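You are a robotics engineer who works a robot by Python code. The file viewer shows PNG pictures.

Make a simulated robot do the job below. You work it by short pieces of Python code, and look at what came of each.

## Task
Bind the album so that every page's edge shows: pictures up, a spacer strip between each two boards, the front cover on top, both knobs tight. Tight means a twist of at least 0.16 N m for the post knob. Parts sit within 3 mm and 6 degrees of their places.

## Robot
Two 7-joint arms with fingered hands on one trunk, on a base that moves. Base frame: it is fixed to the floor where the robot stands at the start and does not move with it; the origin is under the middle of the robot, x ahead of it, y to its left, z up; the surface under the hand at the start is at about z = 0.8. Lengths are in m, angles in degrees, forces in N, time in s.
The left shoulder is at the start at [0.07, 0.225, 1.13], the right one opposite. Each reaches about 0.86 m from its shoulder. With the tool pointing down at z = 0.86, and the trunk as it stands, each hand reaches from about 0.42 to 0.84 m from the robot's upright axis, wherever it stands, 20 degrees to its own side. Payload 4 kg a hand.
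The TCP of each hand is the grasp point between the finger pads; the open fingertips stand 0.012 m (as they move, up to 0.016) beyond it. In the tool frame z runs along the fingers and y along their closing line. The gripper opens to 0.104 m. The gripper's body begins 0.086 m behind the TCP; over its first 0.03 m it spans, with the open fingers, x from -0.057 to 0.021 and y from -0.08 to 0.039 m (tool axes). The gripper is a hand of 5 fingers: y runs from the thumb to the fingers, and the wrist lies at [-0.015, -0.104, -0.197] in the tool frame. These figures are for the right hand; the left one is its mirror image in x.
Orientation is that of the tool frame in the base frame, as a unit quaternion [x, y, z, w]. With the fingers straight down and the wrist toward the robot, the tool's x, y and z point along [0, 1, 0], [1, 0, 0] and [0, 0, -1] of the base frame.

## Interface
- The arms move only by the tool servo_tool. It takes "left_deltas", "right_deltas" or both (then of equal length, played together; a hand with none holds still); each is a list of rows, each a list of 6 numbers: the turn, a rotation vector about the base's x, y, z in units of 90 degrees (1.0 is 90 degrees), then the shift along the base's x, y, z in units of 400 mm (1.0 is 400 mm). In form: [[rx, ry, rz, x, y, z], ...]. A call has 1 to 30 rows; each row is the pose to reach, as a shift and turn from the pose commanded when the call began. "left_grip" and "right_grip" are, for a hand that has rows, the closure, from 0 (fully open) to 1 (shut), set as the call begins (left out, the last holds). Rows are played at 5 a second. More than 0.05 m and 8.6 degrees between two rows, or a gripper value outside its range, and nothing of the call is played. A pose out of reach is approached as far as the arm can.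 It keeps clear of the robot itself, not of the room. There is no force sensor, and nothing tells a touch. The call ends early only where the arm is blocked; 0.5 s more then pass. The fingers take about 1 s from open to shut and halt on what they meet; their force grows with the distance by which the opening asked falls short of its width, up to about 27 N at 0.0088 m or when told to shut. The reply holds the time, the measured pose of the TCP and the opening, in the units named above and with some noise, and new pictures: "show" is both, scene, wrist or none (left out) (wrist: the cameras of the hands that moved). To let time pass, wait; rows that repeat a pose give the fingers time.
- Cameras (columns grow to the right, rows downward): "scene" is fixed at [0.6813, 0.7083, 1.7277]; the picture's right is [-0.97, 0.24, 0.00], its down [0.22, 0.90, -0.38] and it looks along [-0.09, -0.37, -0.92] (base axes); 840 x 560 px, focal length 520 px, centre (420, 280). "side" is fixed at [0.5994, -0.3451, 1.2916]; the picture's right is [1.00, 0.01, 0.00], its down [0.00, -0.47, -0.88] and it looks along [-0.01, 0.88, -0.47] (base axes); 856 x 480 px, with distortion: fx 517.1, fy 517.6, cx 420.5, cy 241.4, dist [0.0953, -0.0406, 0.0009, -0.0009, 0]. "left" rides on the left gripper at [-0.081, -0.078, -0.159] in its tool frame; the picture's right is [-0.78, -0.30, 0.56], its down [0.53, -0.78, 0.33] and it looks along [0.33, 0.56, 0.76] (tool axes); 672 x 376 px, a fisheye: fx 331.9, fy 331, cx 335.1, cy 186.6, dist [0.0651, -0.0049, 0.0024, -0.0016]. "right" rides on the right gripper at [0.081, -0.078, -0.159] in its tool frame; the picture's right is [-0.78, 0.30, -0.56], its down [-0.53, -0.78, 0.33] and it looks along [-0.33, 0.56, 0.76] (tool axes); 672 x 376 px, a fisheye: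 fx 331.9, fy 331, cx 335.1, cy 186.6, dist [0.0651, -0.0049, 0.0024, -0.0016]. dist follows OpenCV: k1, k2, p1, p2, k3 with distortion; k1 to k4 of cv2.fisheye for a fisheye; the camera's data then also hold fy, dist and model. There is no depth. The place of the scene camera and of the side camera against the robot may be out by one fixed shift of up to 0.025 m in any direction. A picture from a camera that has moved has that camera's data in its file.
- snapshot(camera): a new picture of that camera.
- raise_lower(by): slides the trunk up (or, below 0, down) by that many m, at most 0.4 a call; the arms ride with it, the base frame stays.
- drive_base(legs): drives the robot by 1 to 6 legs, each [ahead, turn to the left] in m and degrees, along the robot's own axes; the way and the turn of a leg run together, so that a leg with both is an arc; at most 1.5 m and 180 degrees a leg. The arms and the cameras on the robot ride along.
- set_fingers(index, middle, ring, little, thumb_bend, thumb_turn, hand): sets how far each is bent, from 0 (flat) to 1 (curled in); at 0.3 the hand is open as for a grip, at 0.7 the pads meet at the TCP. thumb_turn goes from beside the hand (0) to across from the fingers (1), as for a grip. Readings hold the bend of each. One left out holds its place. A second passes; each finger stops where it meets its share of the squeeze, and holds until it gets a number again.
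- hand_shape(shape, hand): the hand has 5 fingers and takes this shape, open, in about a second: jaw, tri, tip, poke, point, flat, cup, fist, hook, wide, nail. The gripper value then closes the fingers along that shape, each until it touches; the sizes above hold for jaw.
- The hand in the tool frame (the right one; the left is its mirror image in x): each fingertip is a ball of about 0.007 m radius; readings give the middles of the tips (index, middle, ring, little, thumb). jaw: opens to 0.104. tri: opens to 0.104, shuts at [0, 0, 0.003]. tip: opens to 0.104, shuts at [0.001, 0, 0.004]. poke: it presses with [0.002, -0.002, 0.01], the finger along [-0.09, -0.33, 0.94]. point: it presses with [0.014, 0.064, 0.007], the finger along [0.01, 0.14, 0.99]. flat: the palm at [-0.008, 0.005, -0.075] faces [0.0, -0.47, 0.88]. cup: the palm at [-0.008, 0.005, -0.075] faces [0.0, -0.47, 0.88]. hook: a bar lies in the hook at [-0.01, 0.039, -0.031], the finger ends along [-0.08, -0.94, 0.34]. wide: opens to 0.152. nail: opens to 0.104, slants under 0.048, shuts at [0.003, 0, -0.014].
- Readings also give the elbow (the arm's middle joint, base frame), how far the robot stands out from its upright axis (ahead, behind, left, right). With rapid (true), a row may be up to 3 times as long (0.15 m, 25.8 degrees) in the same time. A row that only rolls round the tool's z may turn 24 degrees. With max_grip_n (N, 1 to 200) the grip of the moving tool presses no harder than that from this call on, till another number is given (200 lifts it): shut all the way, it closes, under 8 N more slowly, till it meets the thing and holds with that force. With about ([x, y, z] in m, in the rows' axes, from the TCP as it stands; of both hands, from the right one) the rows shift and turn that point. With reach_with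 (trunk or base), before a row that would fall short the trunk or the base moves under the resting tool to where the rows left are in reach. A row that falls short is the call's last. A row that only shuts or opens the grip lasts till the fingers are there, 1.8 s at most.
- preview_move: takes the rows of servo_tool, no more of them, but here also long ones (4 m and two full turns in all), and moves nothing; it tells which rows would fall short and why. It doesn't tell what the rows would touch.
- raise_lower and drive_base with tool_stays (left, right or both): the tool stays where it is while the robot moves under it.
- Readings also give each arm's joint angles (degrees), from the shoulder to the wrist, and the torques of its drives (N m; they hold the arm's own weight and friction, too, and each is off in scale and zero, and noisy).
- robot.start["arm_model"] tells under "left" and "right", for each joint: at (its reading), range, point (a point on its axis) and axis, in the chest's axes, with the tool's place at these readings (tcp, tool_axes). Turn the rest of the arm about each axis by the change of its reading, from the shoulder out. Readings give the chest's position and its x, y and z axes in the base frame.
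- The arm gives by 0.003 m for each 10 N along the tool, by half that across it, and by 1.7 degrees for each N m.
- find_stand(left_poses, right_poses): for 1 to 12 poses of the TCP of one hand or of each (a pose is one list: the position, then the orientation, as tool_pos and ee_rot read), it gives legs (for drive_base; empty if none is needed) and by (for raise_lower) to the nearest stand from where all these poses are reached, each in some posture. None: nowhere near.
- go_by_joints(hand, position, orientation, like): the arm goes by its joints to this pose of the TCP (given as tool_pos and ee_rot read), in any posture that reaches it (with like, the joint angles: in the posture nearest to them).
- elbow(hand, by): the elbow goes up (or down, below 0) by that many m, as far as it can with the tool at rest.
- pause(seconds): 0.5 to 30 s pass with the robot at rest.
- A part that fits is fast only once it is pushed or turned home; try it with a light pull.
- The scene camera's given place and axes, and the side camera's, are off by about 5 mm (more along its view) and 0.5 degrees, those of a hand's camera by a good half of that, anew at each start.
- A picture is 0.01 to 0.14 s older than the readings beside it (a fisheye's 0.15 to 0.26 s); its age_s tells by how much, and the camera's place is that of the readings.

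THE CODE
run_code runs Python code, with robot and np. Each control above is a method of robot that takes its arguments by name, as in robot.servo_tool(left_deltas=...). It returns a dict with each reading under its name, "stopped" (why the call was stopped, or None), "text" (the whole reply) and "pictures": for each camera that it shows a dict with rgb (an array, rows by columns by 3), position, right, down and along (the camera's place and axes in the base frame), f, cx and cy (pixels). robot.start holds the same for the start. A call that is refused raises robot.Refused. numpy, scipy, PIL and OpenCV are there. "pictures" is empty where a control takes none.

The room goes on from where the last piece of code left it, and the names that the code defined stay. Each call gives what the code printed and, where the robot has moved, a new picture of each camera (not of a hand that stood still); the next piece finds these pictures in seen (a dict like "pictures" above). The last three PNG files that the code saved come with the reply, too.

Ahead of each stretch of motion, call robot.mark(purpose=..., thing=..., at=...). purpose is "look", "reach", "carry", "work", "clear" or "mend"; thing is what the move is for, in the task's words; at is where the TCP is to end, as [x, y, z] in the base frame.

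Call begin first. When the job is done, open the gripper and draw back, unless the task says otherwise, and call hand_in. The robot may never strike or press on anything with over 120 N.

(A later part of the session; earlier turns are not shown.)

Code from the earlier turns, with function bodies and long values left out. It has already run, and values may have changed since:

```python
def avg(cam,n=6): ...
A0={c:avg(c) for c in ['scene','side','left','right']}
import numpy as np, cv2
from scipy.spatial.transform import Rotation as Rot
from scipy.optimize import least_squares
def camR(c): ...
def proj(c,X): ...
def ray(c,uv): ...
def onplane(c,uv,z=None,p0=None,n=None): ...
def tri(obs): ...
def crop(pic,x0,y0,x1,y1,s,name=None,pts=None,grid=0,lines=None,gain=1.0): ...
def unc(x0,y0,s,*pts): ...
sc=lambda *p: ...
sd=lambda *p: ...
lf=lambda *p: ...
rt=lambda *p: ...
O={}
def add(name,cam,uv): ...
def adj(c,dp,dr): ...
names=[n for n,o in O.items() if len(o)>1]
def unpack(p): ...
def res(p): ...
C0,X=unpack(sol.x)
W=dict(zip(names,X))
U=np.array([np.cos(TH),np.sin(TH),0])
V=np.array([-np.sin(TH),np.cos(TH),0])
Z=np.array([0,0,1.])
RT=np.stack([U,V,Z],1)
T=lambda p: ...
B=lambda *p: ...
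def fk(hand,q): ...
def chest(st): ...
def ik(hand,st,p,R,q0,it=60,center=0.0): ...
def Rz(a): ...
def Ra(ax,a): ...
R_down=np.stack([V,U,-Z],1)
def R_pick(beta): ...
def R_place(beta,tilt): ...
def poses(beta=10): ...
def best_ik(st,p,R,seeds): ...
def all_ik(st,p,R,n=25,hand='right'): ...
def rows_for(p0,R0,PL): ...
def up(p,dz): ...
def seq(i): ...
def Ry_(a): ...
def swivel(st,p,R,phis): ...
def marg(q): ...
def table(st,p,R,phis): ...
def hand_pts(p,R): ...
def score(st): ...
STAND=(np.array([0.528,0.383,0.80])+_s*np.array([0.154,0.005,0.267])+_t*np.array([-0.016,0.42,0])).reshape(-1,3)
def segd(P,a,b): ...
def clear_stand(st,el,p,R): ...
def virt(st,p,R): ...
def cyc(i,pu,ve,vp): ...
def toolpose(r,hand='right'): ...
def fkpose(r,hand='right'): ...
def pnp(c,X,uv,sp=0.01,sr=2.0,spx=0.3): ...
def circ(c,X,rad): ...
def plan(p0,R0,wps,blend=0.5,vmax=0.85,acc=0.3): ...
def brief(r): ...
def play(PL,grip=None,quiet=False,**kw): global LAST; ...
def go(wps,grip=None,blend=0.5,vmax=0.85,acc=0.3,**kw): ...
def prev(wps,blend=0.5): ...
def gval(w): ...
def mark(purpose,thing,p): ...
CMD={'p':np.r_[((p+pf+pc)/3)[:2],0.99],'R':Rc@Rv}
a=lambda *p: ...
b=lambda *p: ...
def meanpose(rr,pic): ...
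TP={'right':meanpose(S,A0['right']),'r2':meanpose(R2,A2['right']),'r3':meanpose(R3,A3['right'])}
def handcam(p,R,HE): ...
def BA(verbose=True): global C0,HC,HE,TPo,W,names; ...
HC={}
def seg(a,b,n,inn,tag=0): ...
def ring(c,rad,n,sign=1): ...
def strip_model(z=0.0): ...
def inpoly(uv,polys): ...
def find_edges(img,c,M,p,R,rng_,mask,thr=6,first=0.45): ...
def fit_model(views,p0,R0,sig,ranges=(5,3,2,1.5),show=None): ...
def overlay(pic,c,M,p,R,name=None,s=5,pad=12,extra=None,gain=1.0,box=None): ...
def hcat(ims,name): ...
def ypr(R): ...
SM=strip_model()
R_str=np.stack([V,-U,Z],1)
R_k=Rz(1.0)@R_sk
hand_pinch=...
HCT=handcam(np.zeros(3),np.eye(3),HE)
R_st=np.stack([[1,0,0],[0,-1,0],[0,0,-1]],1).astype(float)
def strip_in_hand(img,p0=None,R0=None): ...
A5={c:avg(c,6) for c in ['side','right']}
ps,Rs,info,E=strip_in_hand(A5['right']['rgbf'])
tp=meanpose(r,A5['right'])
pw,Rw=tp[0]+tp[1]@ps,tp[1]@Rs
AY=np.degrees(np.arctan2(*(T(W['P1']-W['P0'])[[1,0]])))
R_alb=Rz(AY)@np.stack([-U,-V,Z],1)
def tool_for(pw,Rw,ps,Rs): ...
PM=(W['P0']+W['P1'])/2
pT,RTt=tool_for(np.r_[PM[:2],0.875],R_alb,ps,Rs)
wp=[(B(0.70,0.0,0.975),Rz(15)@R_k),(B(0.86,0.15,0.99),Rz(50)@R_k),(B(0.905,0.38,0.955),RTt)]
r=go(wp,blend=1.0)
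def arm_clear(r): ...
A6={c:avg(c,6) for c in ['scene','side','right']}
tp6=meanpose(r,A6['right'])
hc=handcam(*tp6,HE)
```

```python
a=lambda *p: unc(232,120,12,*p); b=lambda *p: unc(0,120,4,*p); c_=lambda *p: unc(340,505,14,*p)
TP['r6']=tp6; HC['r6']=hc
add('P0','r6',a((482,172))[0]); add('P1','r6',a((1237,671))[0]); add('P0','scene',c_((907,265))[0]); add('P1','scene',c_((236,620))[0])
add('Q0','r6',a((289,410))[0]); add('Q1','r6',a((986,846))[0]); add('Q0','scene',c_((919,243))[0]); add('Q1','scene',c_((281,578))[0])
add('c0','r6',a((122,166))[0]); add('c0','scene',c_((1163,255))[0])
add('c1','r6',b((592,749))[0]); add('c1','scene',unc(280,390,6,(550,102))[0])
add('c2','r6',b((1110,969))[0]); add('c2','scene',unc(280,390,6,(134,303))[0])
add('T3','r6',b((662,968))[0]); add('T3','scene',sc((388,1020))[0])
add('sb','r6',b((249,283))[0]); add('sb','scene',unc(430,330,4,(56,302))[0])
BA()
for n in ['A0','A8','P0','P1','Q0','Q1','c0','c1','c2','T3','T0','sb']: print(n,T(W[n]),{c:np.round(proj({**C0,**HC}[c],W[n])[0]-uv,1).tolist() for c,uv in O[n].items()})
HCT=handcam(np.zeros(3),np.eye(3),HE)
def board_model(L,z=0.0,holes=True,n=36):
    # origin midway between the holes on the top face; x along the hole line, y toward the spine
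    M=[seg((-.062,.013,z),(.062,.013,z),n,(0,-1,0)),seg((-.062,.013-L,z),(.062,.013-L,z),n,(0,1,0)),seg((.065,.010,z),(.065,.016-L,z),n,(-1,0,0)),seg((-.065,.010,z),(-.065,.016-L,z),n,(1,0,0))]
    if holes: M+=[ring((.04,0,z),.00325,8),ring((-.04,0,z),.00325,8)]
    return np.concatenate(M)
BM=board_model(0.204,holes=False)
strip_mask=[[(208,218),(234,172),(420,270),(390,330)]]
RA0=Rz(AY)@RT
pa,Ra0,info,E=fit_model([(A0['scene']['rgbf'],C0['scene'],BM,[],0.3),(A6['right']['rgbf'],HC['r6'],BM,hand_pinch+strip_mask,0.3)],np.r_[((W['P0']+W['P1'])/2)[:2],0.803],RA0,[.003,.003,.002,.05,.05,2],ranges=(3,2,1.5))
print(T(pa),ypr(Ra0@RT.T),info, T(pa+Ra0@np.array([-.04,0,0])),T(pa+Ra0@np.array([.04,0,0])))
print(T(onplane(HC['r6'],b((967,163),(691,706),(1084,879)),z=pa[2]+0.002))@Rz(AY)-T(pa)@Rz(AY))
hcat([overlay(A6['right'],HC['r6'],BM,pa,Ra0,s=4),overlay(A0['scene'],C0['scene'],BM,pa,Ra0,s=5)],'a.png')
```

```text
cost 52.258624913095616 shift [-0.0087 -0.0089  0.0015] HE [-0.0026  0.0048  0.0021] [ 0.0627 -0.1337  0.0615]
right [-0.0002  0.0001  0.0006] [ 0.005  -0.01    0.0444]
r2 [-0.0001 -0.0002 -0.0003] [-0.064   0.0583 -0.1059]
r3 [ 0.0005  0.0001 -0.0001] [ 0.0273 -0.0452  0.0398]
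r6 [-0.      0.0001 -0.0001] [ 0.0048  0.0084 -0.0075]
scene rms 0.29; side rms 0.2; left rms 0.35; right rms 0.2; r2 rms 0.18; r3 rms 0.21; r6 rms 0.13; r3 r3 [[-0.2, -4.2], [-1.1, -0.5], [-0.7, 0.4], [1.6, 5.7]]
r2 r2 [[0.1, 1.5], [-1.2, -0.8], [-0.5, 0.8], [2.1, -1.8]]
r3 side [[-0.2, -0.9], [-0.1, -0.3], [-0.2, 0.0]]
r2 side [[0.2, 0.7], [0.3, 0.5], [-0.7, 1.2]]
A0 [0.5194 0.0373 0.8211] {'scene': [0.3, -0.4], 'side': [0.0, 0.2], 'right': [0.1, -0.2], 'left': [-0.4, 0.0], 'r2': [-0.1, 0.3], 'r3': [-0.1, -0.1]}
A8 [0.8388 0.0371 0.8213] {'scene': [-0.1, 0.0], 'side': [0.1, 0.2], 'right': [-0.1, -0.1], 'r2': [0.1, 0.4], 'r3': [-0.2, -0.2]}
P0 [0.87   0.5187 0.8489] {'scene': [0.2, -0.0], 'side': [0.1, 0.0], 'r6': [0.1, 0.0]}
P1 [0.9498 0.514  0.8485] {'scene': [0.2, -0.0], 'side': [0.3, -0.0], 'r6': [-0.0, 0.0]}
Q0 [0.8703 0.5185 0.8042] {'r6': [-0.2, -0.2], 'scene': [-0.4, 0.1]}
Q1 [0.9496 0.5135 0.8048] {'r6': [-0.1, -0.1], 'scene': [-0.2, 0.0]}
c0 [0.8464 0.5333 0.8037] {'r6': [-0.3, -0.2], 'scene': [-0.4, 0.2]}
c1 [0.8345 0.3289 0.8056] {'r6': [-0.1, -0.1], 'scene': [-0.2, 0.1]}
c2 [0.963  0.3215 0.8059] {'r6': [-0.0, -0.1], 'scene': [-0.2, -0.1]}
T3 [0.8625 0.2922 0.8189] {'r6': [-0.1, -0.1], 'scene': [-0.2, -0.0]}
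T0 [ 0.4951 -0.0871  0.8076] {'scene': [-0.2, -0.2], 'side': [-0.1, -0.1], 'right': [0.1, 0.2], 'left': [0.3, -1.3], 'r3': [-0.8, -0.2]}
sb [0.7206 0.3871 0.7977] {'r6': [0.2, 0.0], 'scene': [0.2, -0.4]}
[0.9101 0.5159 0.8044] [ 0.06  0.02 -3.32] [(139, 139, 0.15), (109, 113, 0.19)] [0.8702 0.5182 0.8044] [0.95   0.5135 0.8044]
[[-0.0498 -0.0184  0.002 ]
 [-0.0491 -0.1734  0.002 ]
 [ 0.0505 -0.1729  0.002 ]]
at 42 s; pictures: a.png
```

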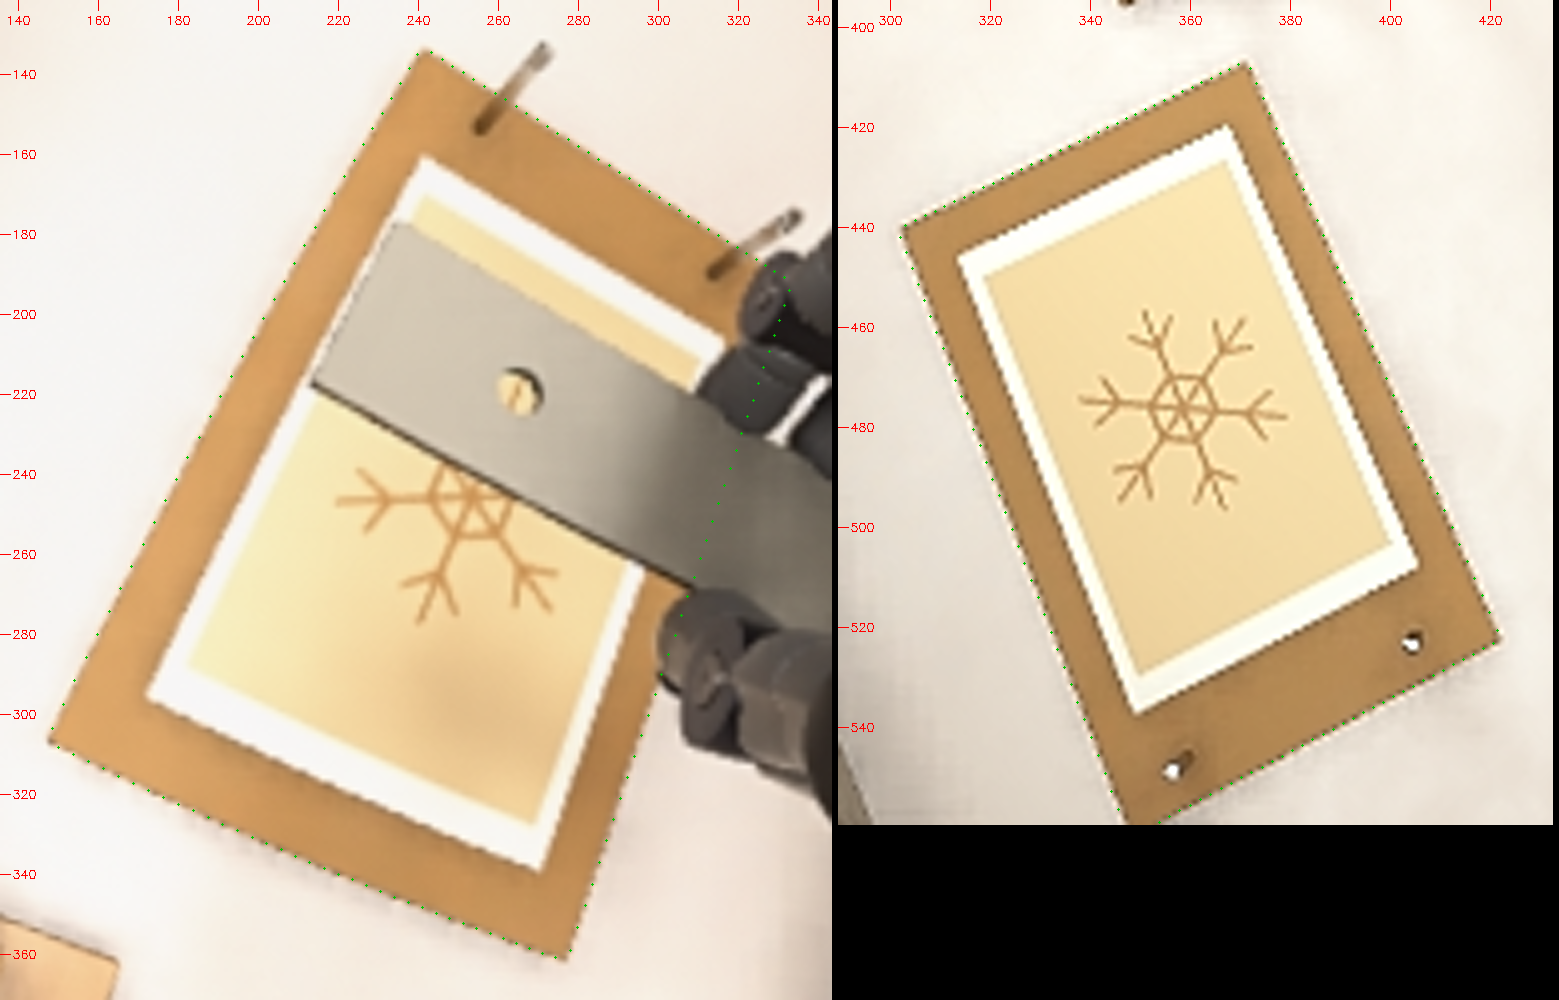

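```python
AY=-3.35; RA0=Rz(AY)@RT; R_alb=Rz(AY)@np.stack([-U,-V,Z],1); ALB={'p':B(0.910,0.5161,0.8044),'R':RA0}; ZP=0.8487
ps,Rs,info,E=strip_in_hand(A6['right']['rgbf'],ps,Rs); print(ps,np.degrees(Rot.from_matrix(Rs@R_st.T).as_rotvec()),info)
OFF=TPo['r6'][0]-CMD['p']; print(T(OFF))
pT,RTt=tool_for(np.r_[ALB['p'][:2],ZP+0.008],R_alb,ps,Rs)
r=go([(up(pT-OFF,0.03)-0.012*V,RTt),(pT-OFF,RTt,0.35)],blend=0.3)
print(arm_clear(r))
A7={c:avg(c,6) for c in ['scene','side','right']}
tp=meanpose(r,A7['right']); print(T(tp[0]),T(pT),ypr(tp[1]@RTt.T))
hc=handcam(*tp,HE)
ps,Rs,info,E=strip_in_hand(A7['right']['rgbf'],ps,Rs); print(ps,np.degrees(Rot.from_matrix(Rs@R_st.T).as_rotvec()),info)
pw,Rw=tp[0]+tp[1]@ps,tp[1]@Rs; print('strip',T(pw),ypr(Rw@R_alb.T))
hcat([overlay(A7['right'],hc,np.r_[BM],ALB['p'],ALB['R'],s=4,box=(150,150,380,376),extra=proj(hc,np.array([W['P0'],W['P1']]))),overlay(A7['scene'],C0['scene'],SM,pw,Rw,s=7,box=(325,490,435,560))],'a.png')
overlay(A7['side'],C0['side'],SM,pw,Rw,'b.png',s=10,box=(455,150,535,215))
```

```text
[-0.0003 -0.0011 -0.0005] [ 3.1815  0.2927 -1.9624] [(51, 55, 0.12)]
[ 0.0001  0.0028 -0.0004]
t 44.4 stop None tcp [0.9111 0.5132 0.8571] err mm [ 1.4 -1.2  0.4] deg [ 0.  -0.1  0.2] w 0.0234 q [ 51.  35. -30.  48.  79. -68. -61.] elbow [0.643 0.251 1.06 ] chest z 1.2201
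(np.float64(0.091), np.float64(0.055))
[0.9105 0.5135 0.8568] [0.9098 0.5172 0.8563] [ 0.01 -0.03  0.23]
[ 0.0001 -0.0021 -0.0022] [ 3.9432  1.0613 -2.2693] [(53, 56, 0.14)]
strip [0.9102 0.5114 0.8589] [-0.7   0.78  0.55]
at 44 s; pictures: scene, right, side, a.png, b.png
```

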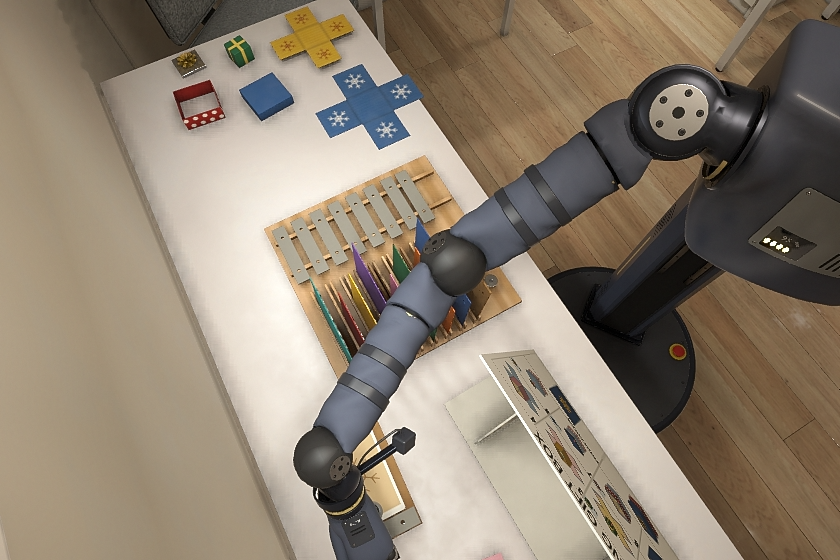

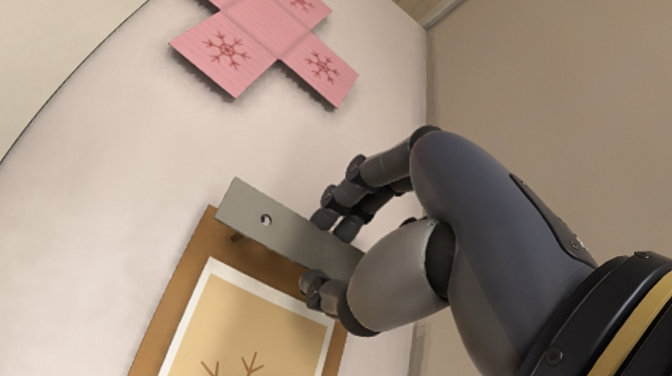

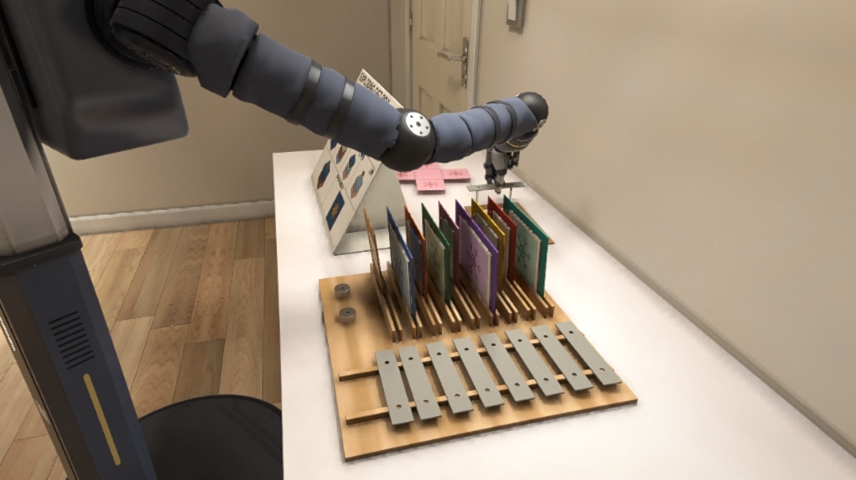

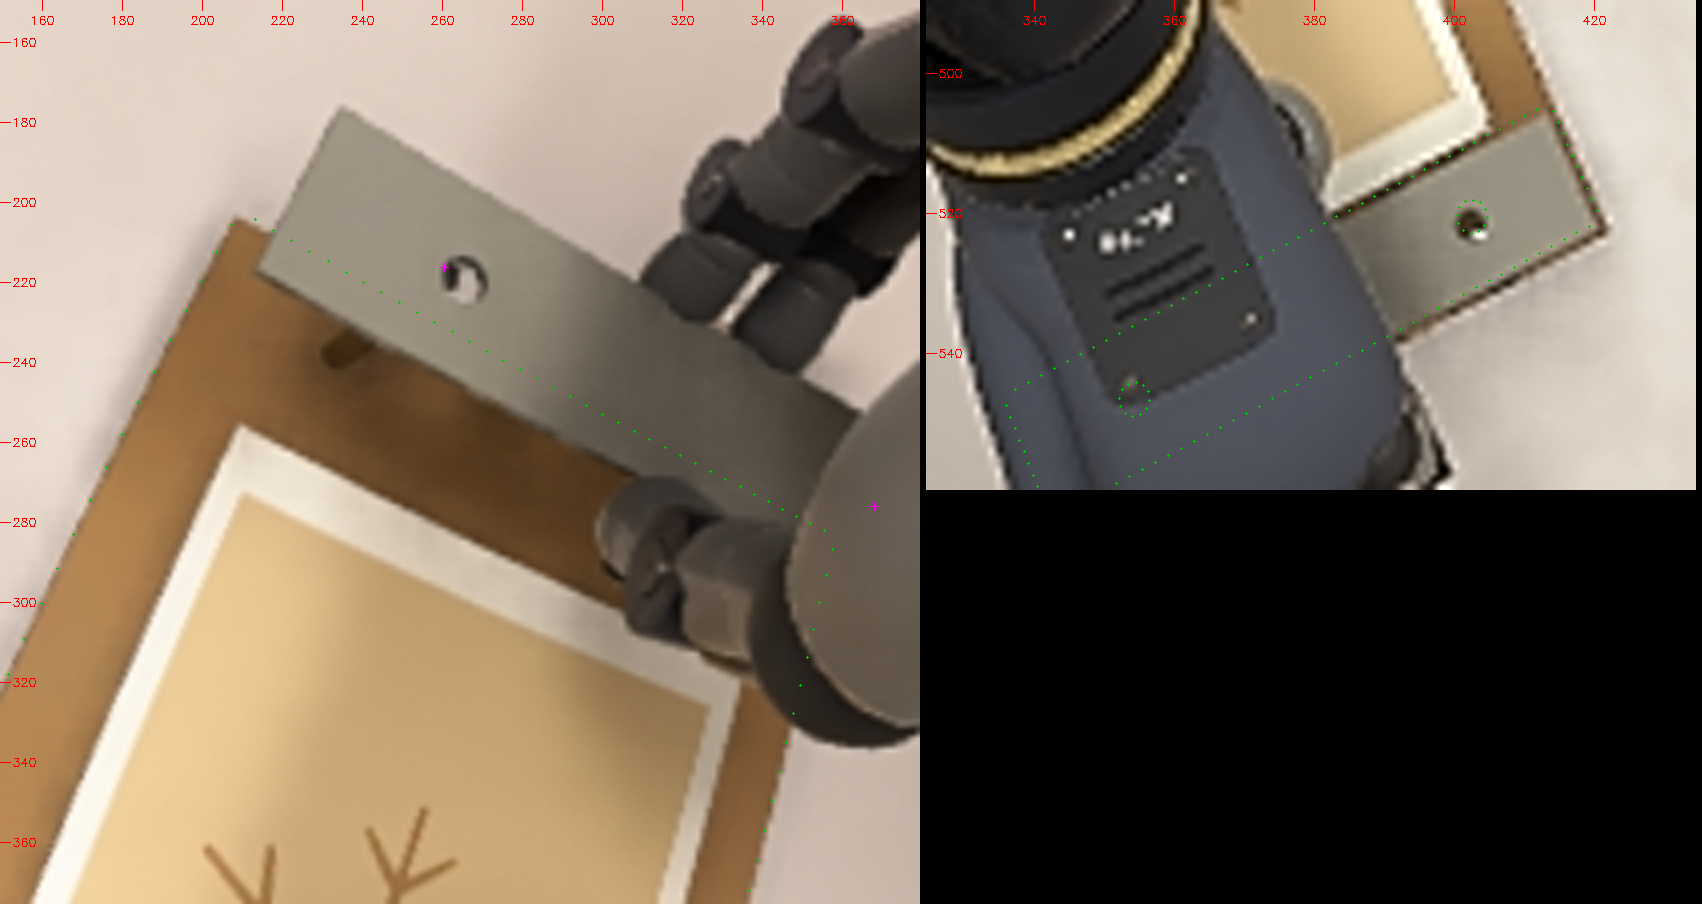

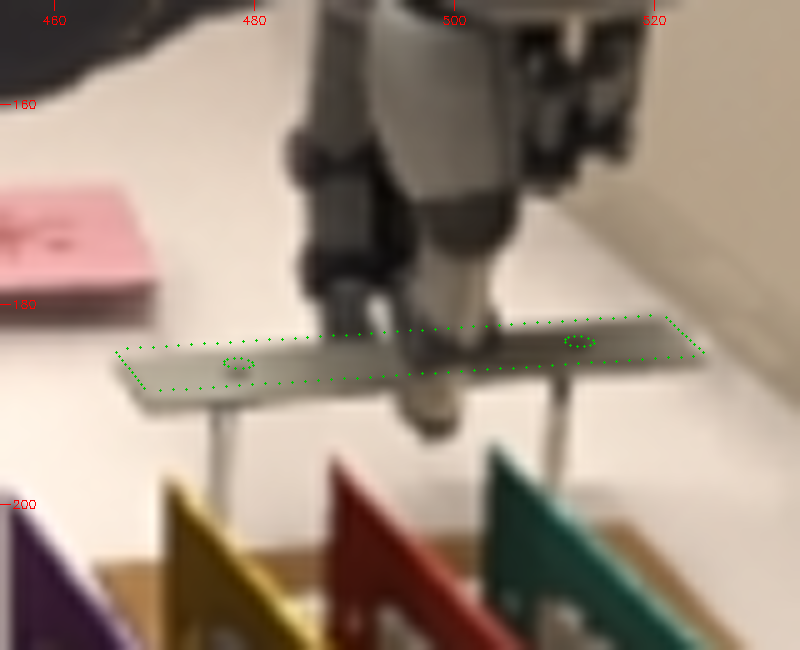

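```python
mf=r'''
def multifit(bodies,views,ranges=(4,3,2,1.5)):
    """bodies: name -> (p,R,sig6 or None); views: (img, cam or 'tool', model, body, mask, sigma). 'tool' uses the hand camera on body 'tool'."""
    free=[k for k,b in bodies.items() if b[2] is not None]; sig=np.concatenate([np.r_[bodies[k][2][:3],np.radians(bodies[k][2][3:])] for k in free]); x=np.zeros(len(sig)); n=len(sig)
    def poses_(x):
        P={k:(b[0],b[1]) for k,b in bodies.items()}
        for i,k in enumerate(free):
            b=bodies[k]; P[k]=(b[0]+b[1]@x[6*i:6*i+3],b[1]@Rot.from_rotvec(x[6*i+3:6*i+6]).as_matrix())
        return P
    cam=lambda v,P: handcam(*P['tool'],HE) if isinstance(v[1],str) else v[1]
    def resid(P,E): return [((proj(cam(v,P),P[v[3]][0]+v[2][:,:3]@P[v[3]][1].T)-e[0])*e[1]).sum(1)[e[2]>0] for v,e in zip(views,E)]
    def loss(z):
        rho=np.stack([np.log1p(z),1/(1+z),-1/(1+z)**2]); rho[0,-n:]=z[-n:]; rho[1,-n:]=1; rho[2,-n:]=0; return rho
    for rg_ in ranges:
        P=poses_(x); E=[find_edges(v[0],cam(v,P),v[2],*P[v[3]],rg_*(1 if isinstance(v[1],str) else 0.75),v[4]) for v in views]
        f=lambda x: np.concatenate([d/v[5] for d,v in zip(resid(poses_(x),E),views)]+[x/sig])
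        s=least_squares(f,x,loss=loss,f_scale=max(1.0,rg_/1.5),x_scale=np.tile(np.r_[[1e-3]*3,[1e-2]*3],len(free))); x=s.x
    P=poses_(x); info=[(int((np.abs(d)<0.7).sum()),len(d),round(float(np.median(np.abs(d))),2) if len(d) else None) for d in resid(P,E)]
    return P,info
def photo_model(L,z=0.002,n=24):
    y0,y1=-0.018,0.013-L+0.018
    return np.r_[seg((-.047,y0,z),(.047,y0,z),n,(0,-1,0)),seg((-.047,y1,z),(.047,y1,z),n,(0,1,0)),seg((.05,y0-.003,z),(.05,y1+.003,z),n,(-1,0,0)),seg((-.05,y0-.003,z),(-.05,y1+.003,z),n,(1,0,0))]
def posts():
    return [np.r_[(ALB['p']+ALB['R']@np.array([s*.04,0,0]))[:2],ZP] for s in (-1,1)]
def hole_err(pw,Rw,zoff=-0.001):
    H=sorted([pw+Rw@np.array([s*.04,0,zoff]) for s in (-1,1)],key=lambda h:T(h)[0])
    return np.round([ALB['R'].T@(h-p)*1000 for h,p in zip(H,posts())],2)
'''
open('mf.py','w').write(mf); exec(mf)
def spacer_fit(A,r,ps,Rs,extra=()):
    tp=meanpose(r,A['right']); p0,R0=tp[0]+tp[1]@ps,tp[1]@Rs
    uv=proj(C0['scene'],[tp[0]])[0]
    m_sc=[uv+np.array([(-80,-60),(-8,-60),(8,-12),(20,8),(30,40),(-80,40)])]
    uv=proj(C0['side'],[tp[0]])[0]
    m_sd=[uv+np.array([(-12,-30),(9,-30),(9,12),(-12,12)])]
    SMs=SM[:104]
    views=[(A['right']['rgbf'],'tool',SM,'part',hand_pinch,0.4),(A['scene']['rgbf'],C0['scene'],SM,'part',m_sc,0.3),(A['side']['rgbf'],C0['side'],SMs[(SMs[:,1]<0.012)],'part',m_sd,0.5)]+list(extra)
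    P,info=multifit({'tool':(*tp,[.0007]*3+[.1]*3),'part':(p0,R0,[.003,.003,.002,3,3,3]),'alb':(ALB['p'],ALB['R'],None)},views)
    return P,info,tp
ps0,Rs0=np.array([-0.0004,-0.0003,0.001]),Rot.from_rotvec(np.radians([2.5,0,-1.8])).as_matrix()@R_st
AM_=np.r_[BM,photo_model(0.204)]
for ex in ((),[(A7['right']['rgbf'],'tool',AM_,'alb',hand_pinch+strip_mask,0.4)]):
    P,info,tp=spacer_fit(A7,r,ps0,Rs0,ex); pw,Rw=P['part']; print(info,'tool shift',T(P['tool'][0]-tp[0]),ypr(P['tool'][1]@tp[1].T))
    print(' strip',T(pw),ypr(Rw@R_alb.T),hole_err(pw,Rw).tolist(),'in hand',P['tool'][1].T@(pw-P['tool'][0]),np.degrees(Rot.from_matrix(P['tool'][1].T@Rw@R_st.T).as_rotvec()))
hc=handcam(*P['tool'],HE)
hcat([overlay(A7['right'],hc,SM,pw,Rw,s=4,box=(190,160,380,310),extra=proj(hc,np.array(posts()))),overlay(A7['scene'],C0['scene'],SM,pw,Rw,s=9,box=(375,495,430,545),extra=proj(C0['scene'],np.array(posts()))),overlay(A7['side'],C0['side'],SM,pw,Rw,s=7,box=(460,170,530,205))],'a.png')
```

```text
[(49, 56, 0.21), (47, 51, 0.24), (36, 46, 0.26)] tool shift [ 0.001   0.     -0.0005] [ 0.   -0.02  0.03]
 strip [0.9117 0.5125 0.8562] [ 1.53 -0.03  0.34] [[1.87, -3.69, 6.51], [1.87, -3.21, 6.44]] in hand [-0.0002 -0.001   0.0001] [ 1.6665  0.4262 -2.04  ]
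[(53, 56, 0.19), (38, 51, 0.43), (30, 44, 0.28), (50, 51, 0.16)] tool shift [ 0.0005  0.002  -0.0013] [ 0.16  0.07 -0.05]
 strip [0.9105 0.5131 0.8582] [-1.29  1.62  0.92] [[0.66, -3.62, 9.54], [0.62, -2.37, 7.37]] in hand [ 0.0002 -0.0023 -0.0028] [ 4.7457  1.7882 -2.6575]
at 44 s; pictures: a.png
```

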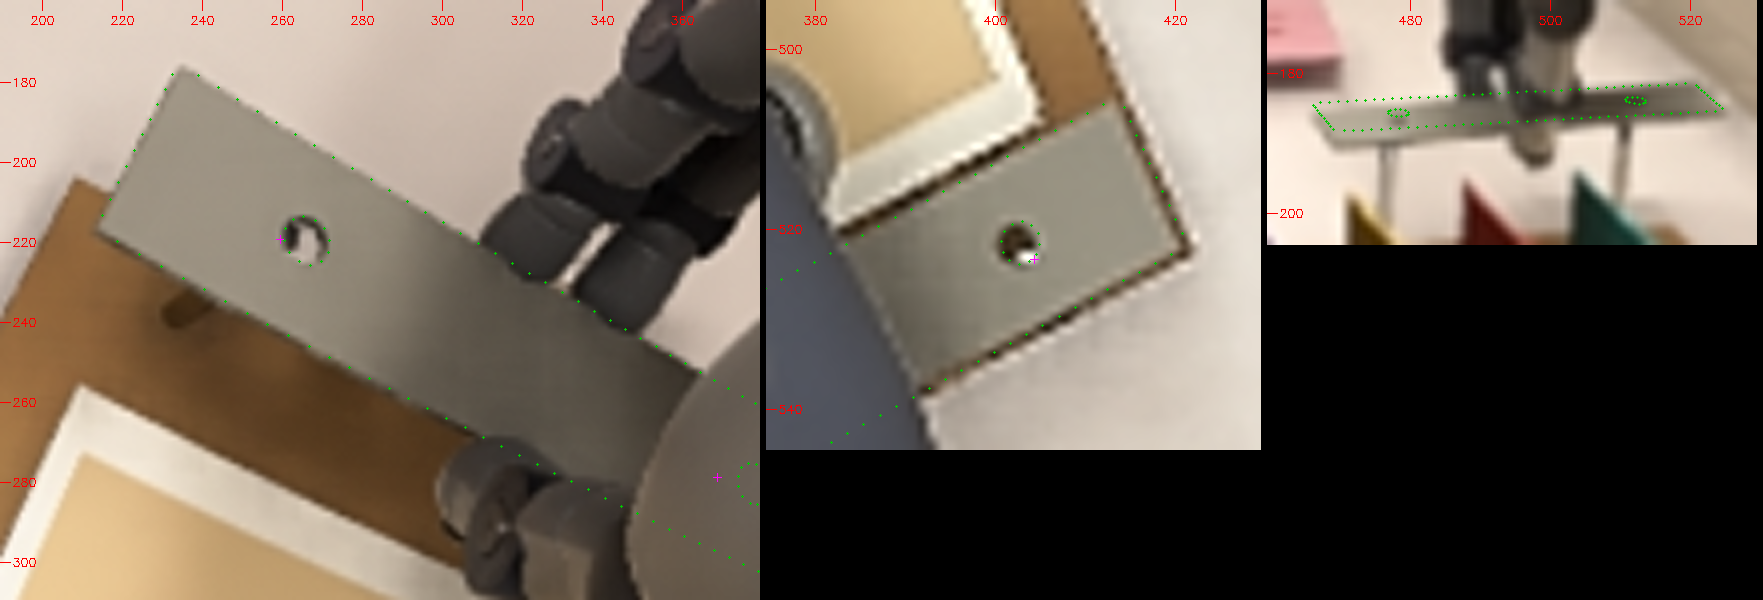

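```python
ALB['p'][2]=0.8032
def spacer_fit(A,r,ps,Rs):
    tp=meanpose(r,A['right']); p0,R0=tp[0]+tp[1]@ps,tp[1]@Rs
    uv=proj(C0['scene'],[tp[0]])[0]
    m_sc=[uv+np.array([(-80,-60),(-8,-60),(8,-12),(20,8),(30,40),(-80,40)])]
    uv=proj(C0['side'],[tp[0]])[0]
    m_sd=[uv+np.array([(-12,-30),(9,-30),(9,12),(-12,12)])]
    SMs=SM[:104]
    views=[(A['right']['rgbf'],'tool',SM,'part',hand_pinch,0.5),(A['scene']['rgbf'],C0['scene'],SM,'part',m_sc,0.25),(A['side']['rgbf'],C0['side'],SMs[(SMs[:,1]<0.012)],'part',m_sd,0.4)]
    P,info=multifit({'tool':(*tp,[.002]*3+[.12]*3),'part':(p0,R0,[.003,.003,.002,2,1.0,3])},views)
    return P,info,tp
def look_spacer(r,ps,Rs,pic=True):
    A={c:avg(c,6) for c in ['scene','side','right']}
    P,info,tp=spacer_fit(A,r,ps,Rs); pw,Rw=P['part']
    print(info,'tool',T(P['tool'][0]),'shift',T(P['tool'][0]-tp[0]))
    ps2,Rs2=P['tool'][1].T@(pw-P['tool'][0]),P['tool'][1].T@Rw
    print(' strip',T(pw),ypr(Rw@R_alb.T),'holes',hole_err(pw,Rw).tolist(),'in hand',ps2,np.round(np.degrees(Rot.from_matrix(Rs2@R_st.T).as_rotvec()),2))
    if pic:
        hc=handcam(*P['tool'],HE)
        hcat([overlay(A['right'],hc,SM[:104],pw,Rw,s=4,box=(200,165,340,290),extra=proj(hc,np.array(posts()))),overlay(A['scene'],C0['scene'],SM[:104],pw,Rw,s=10,box=(380,500,428,545)),overlay(A['side'],C0['side'],SM[:104],pw,Rw,s=7,box=(460,170,530,215))],'a.png')
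    return pw,Rw,A
def correct(pw,Rw,p_des,R_des):
    dR=R_des@Rw.T
    return p_des+dR@(CMD['p']-pw),dR@CMD['R']
pw,Rw,A=look_spacer(r,ps0,Rs0,False)
yaw=ypr(Rw@R_alb.T)[2]
r=go([(*correct(pw,Rw,np.r_[ALB['p'][:2],ZP+0.0045],Rz(-yaw)@Rw),0.08)])
pw,Rw,A=look_spacer(r,ps0,Rs0)
```

```text
[(50, 55, 0.2), (47, 51, 0.21), (36, 46, 0.23)] tool [0.9117 0.514  0.8555] shift [ 0.0013  0.0005 -0.0013]
 strip [0.9118 0.5126 0.8562] [1.06 0.02 0.47] holes [[1.96, -3.66, 6.56], [1.96, -3.01, 6.45]] in hand [-0.0001 -0.0013 -0.0008] [ 2.15  0.45 -2.15]
t 45.1 stop None tcp [0.9092 0.5172 0.8523] err mm [ 1.2 -0.7 -1.4] deg [0.  0.1 0.4] w 0.0234 q [ 50.  35. -30.  48.  78. -67. -60.] elbow [0.638 0.252 1.057] chest z 1.2201
[(50, 56, 0.09), (47, 51, 0.07), (36, 46, 0.18)] tool [0.9093 0.5175 0.8526] shift [ 0.0004 -0.0001 -0.0001]
 strip [0.9093 0.5161 0.8532] [ 1.24 -0.49 -0.41] holes [[-0.7, 0.31, 3.19], [-0.7, -0.27, 3.77]] in hand [-0.0002 -0.0013 -0.0007] [ 1.93 -0.09 -1.76]
at 45 s; pictures: scene, right, side, a.png
```

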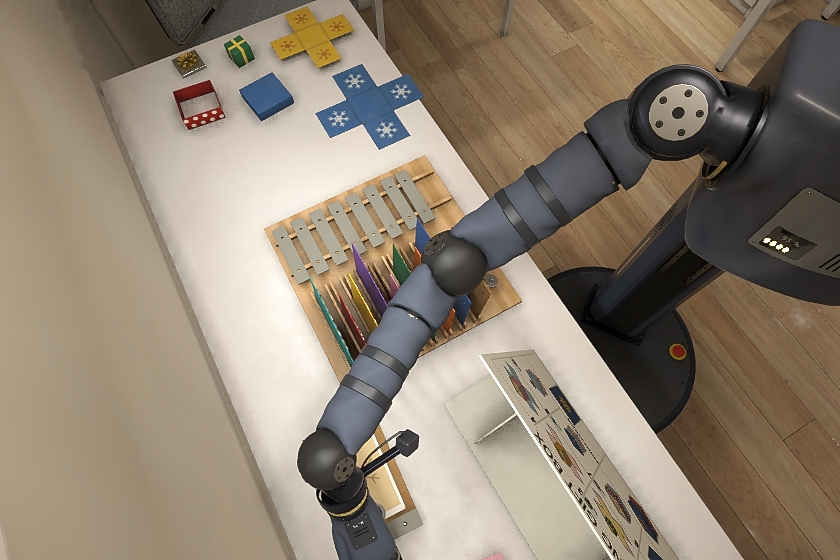

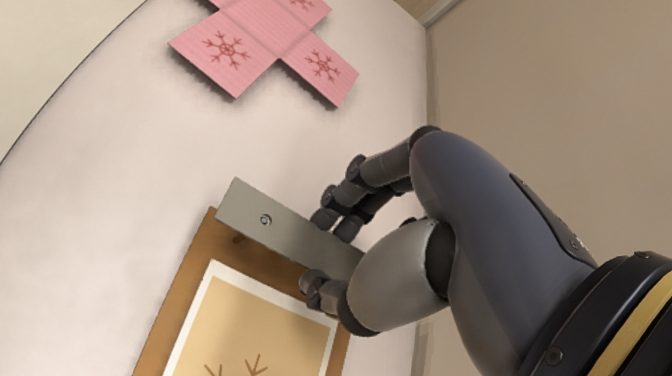

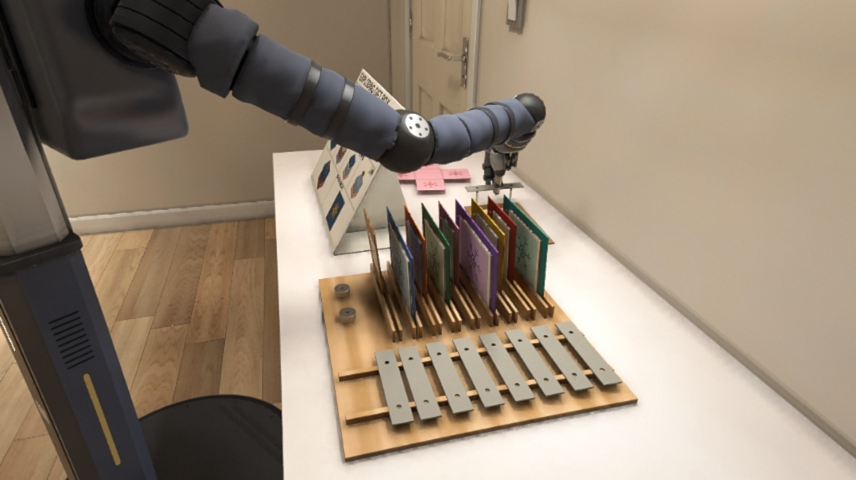

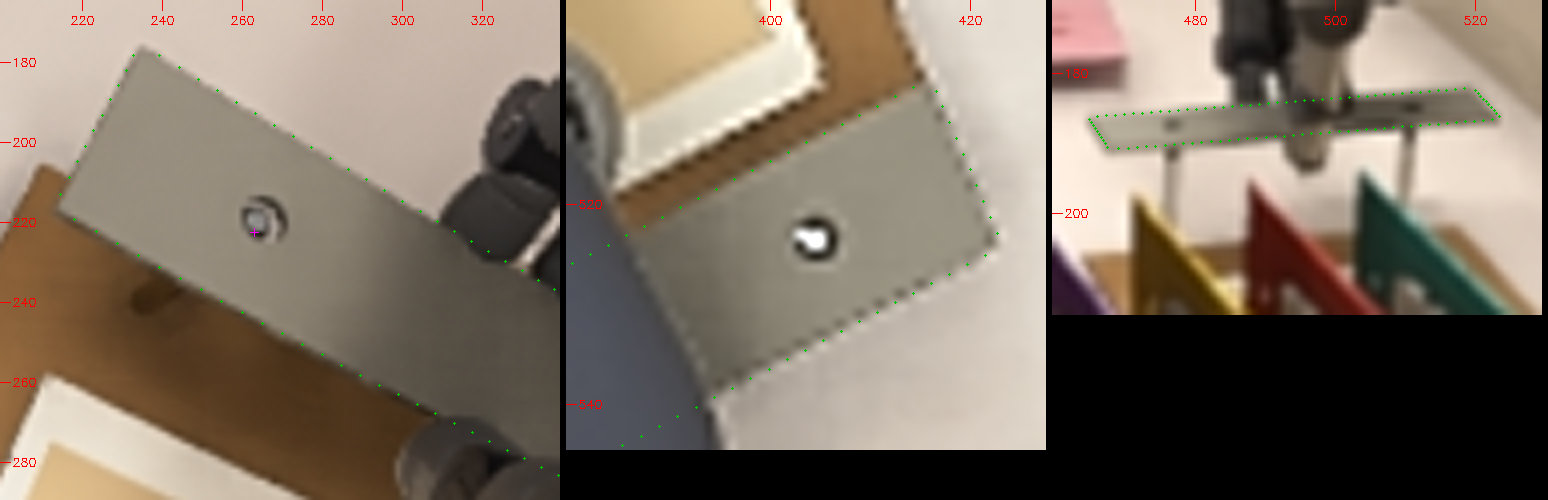

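```python
r=go([(CMD['p']+0.0004*U-0.0015*Z,CMD['R'],0.04),(CMD['p']+0.0004*U-0.008*Z,CMD['R'],0.05)],blend=0.01)
pw,Rw,A=look_spacer(r,ps0,Rs0)
```

```text
t 46.4 stop None tcp [0.9085 0.5175 0.8462] err mm [ 0.2 -0.3  0.5] deg [-0.  -0.1  0.1] w 0.0214 q [ 50.  34. -30.  47.  78. -67. -61.] elbow [0.641 0.254 1.056] chest z 1.2201
[(49, 56, 0.18), (49, 51, 0.08), (43, 46, 0.11)] tool [0.9091 0.5183 0.8443] shift [ 0.0001  0.0007 -0.0022]
 strip [0.9093 0.5161 0.8458] [ 1.65 -0.54  0.48] holes [[-0.69, -0.31, -4.18], [-0.69, 0.35, -3.55]] in hand [-0.0005 -0.002  -0.0017] [ 1.55 -0.01 -2.78]
at 46 s; pictures: scene, right, side, a.png
```

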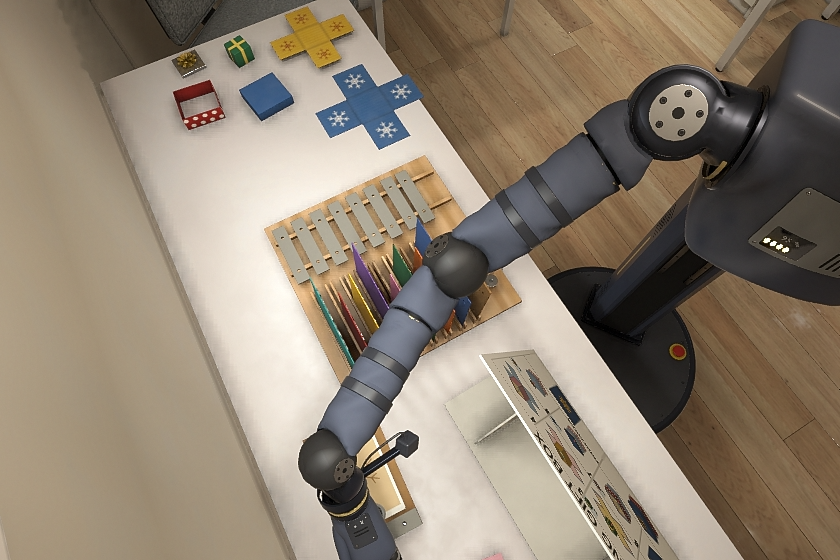

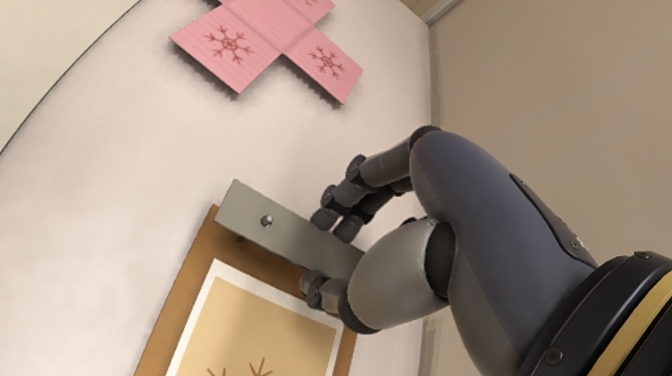

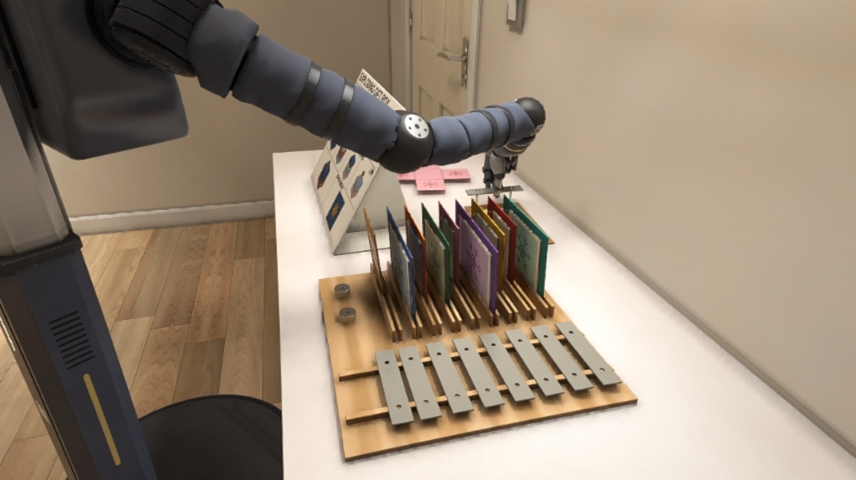

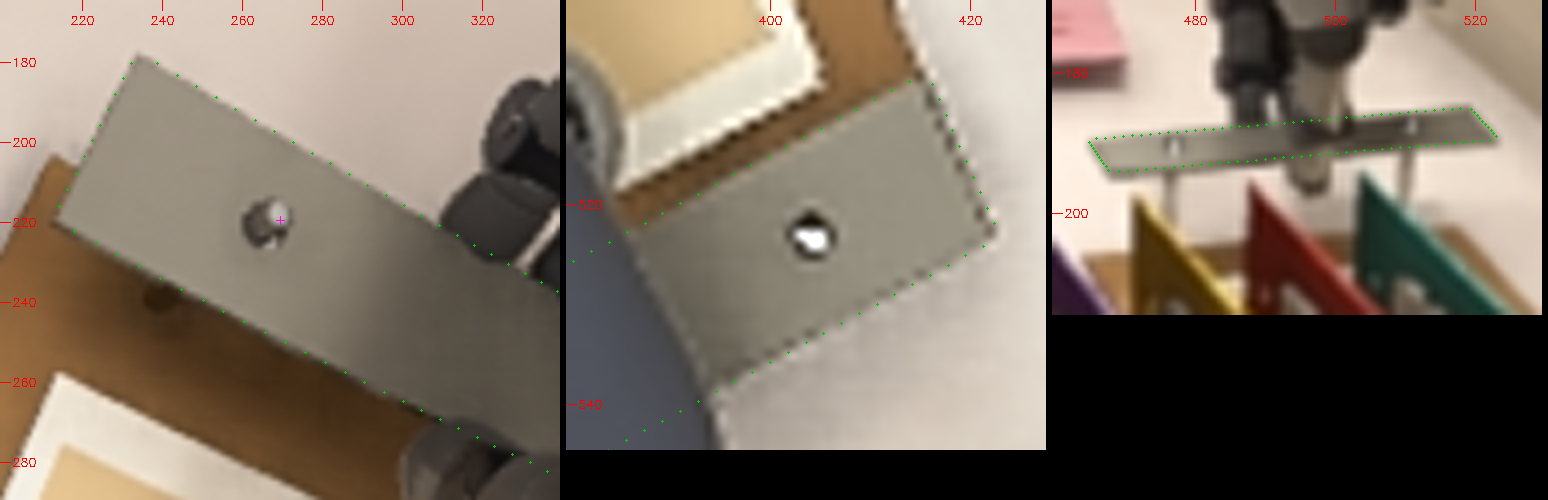

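```python
r=go([(CMD['p']+0.0003*U-0.0265*Z,CMD['R'],0.15)])
print(arm_clear(r))
pw,Rw,A=look_spacer(r,np.array([-0.0004,-0.001,0.0]),Rs0)
```

```text
t 47.9 stop None tcp [0.909  0.517  0.8192] err mm [ 0.4 -0.9 -0. ] deg [-0.  -0.2  0.2] w 0.022 q [ 50.  32. -30.  42.  79. -65. -65.] elbow [0.636 0.266 1.048] chest z 1.2201
(np.float64(0.077), np.float64(0.048))
[(50, 54, 0.15), (50, 51, 0.13), (35, 46, 0.11)] tool [0.909  0.5181 0.819 ] shift [-0.0002  0.001  -0.0001]
 strip [0.9096 0.5166 0.819 ] [ 2.84 -0.33  0.35] holes [[-0.39, 0.28, -30.86], [-0.39, 0.77, -30.62]] in hand [-0.0008 -0.0014 -0.    ] [ 0.36  0.25 -2.62]
at 48 s; pictures: scene, right, side, a.png
```

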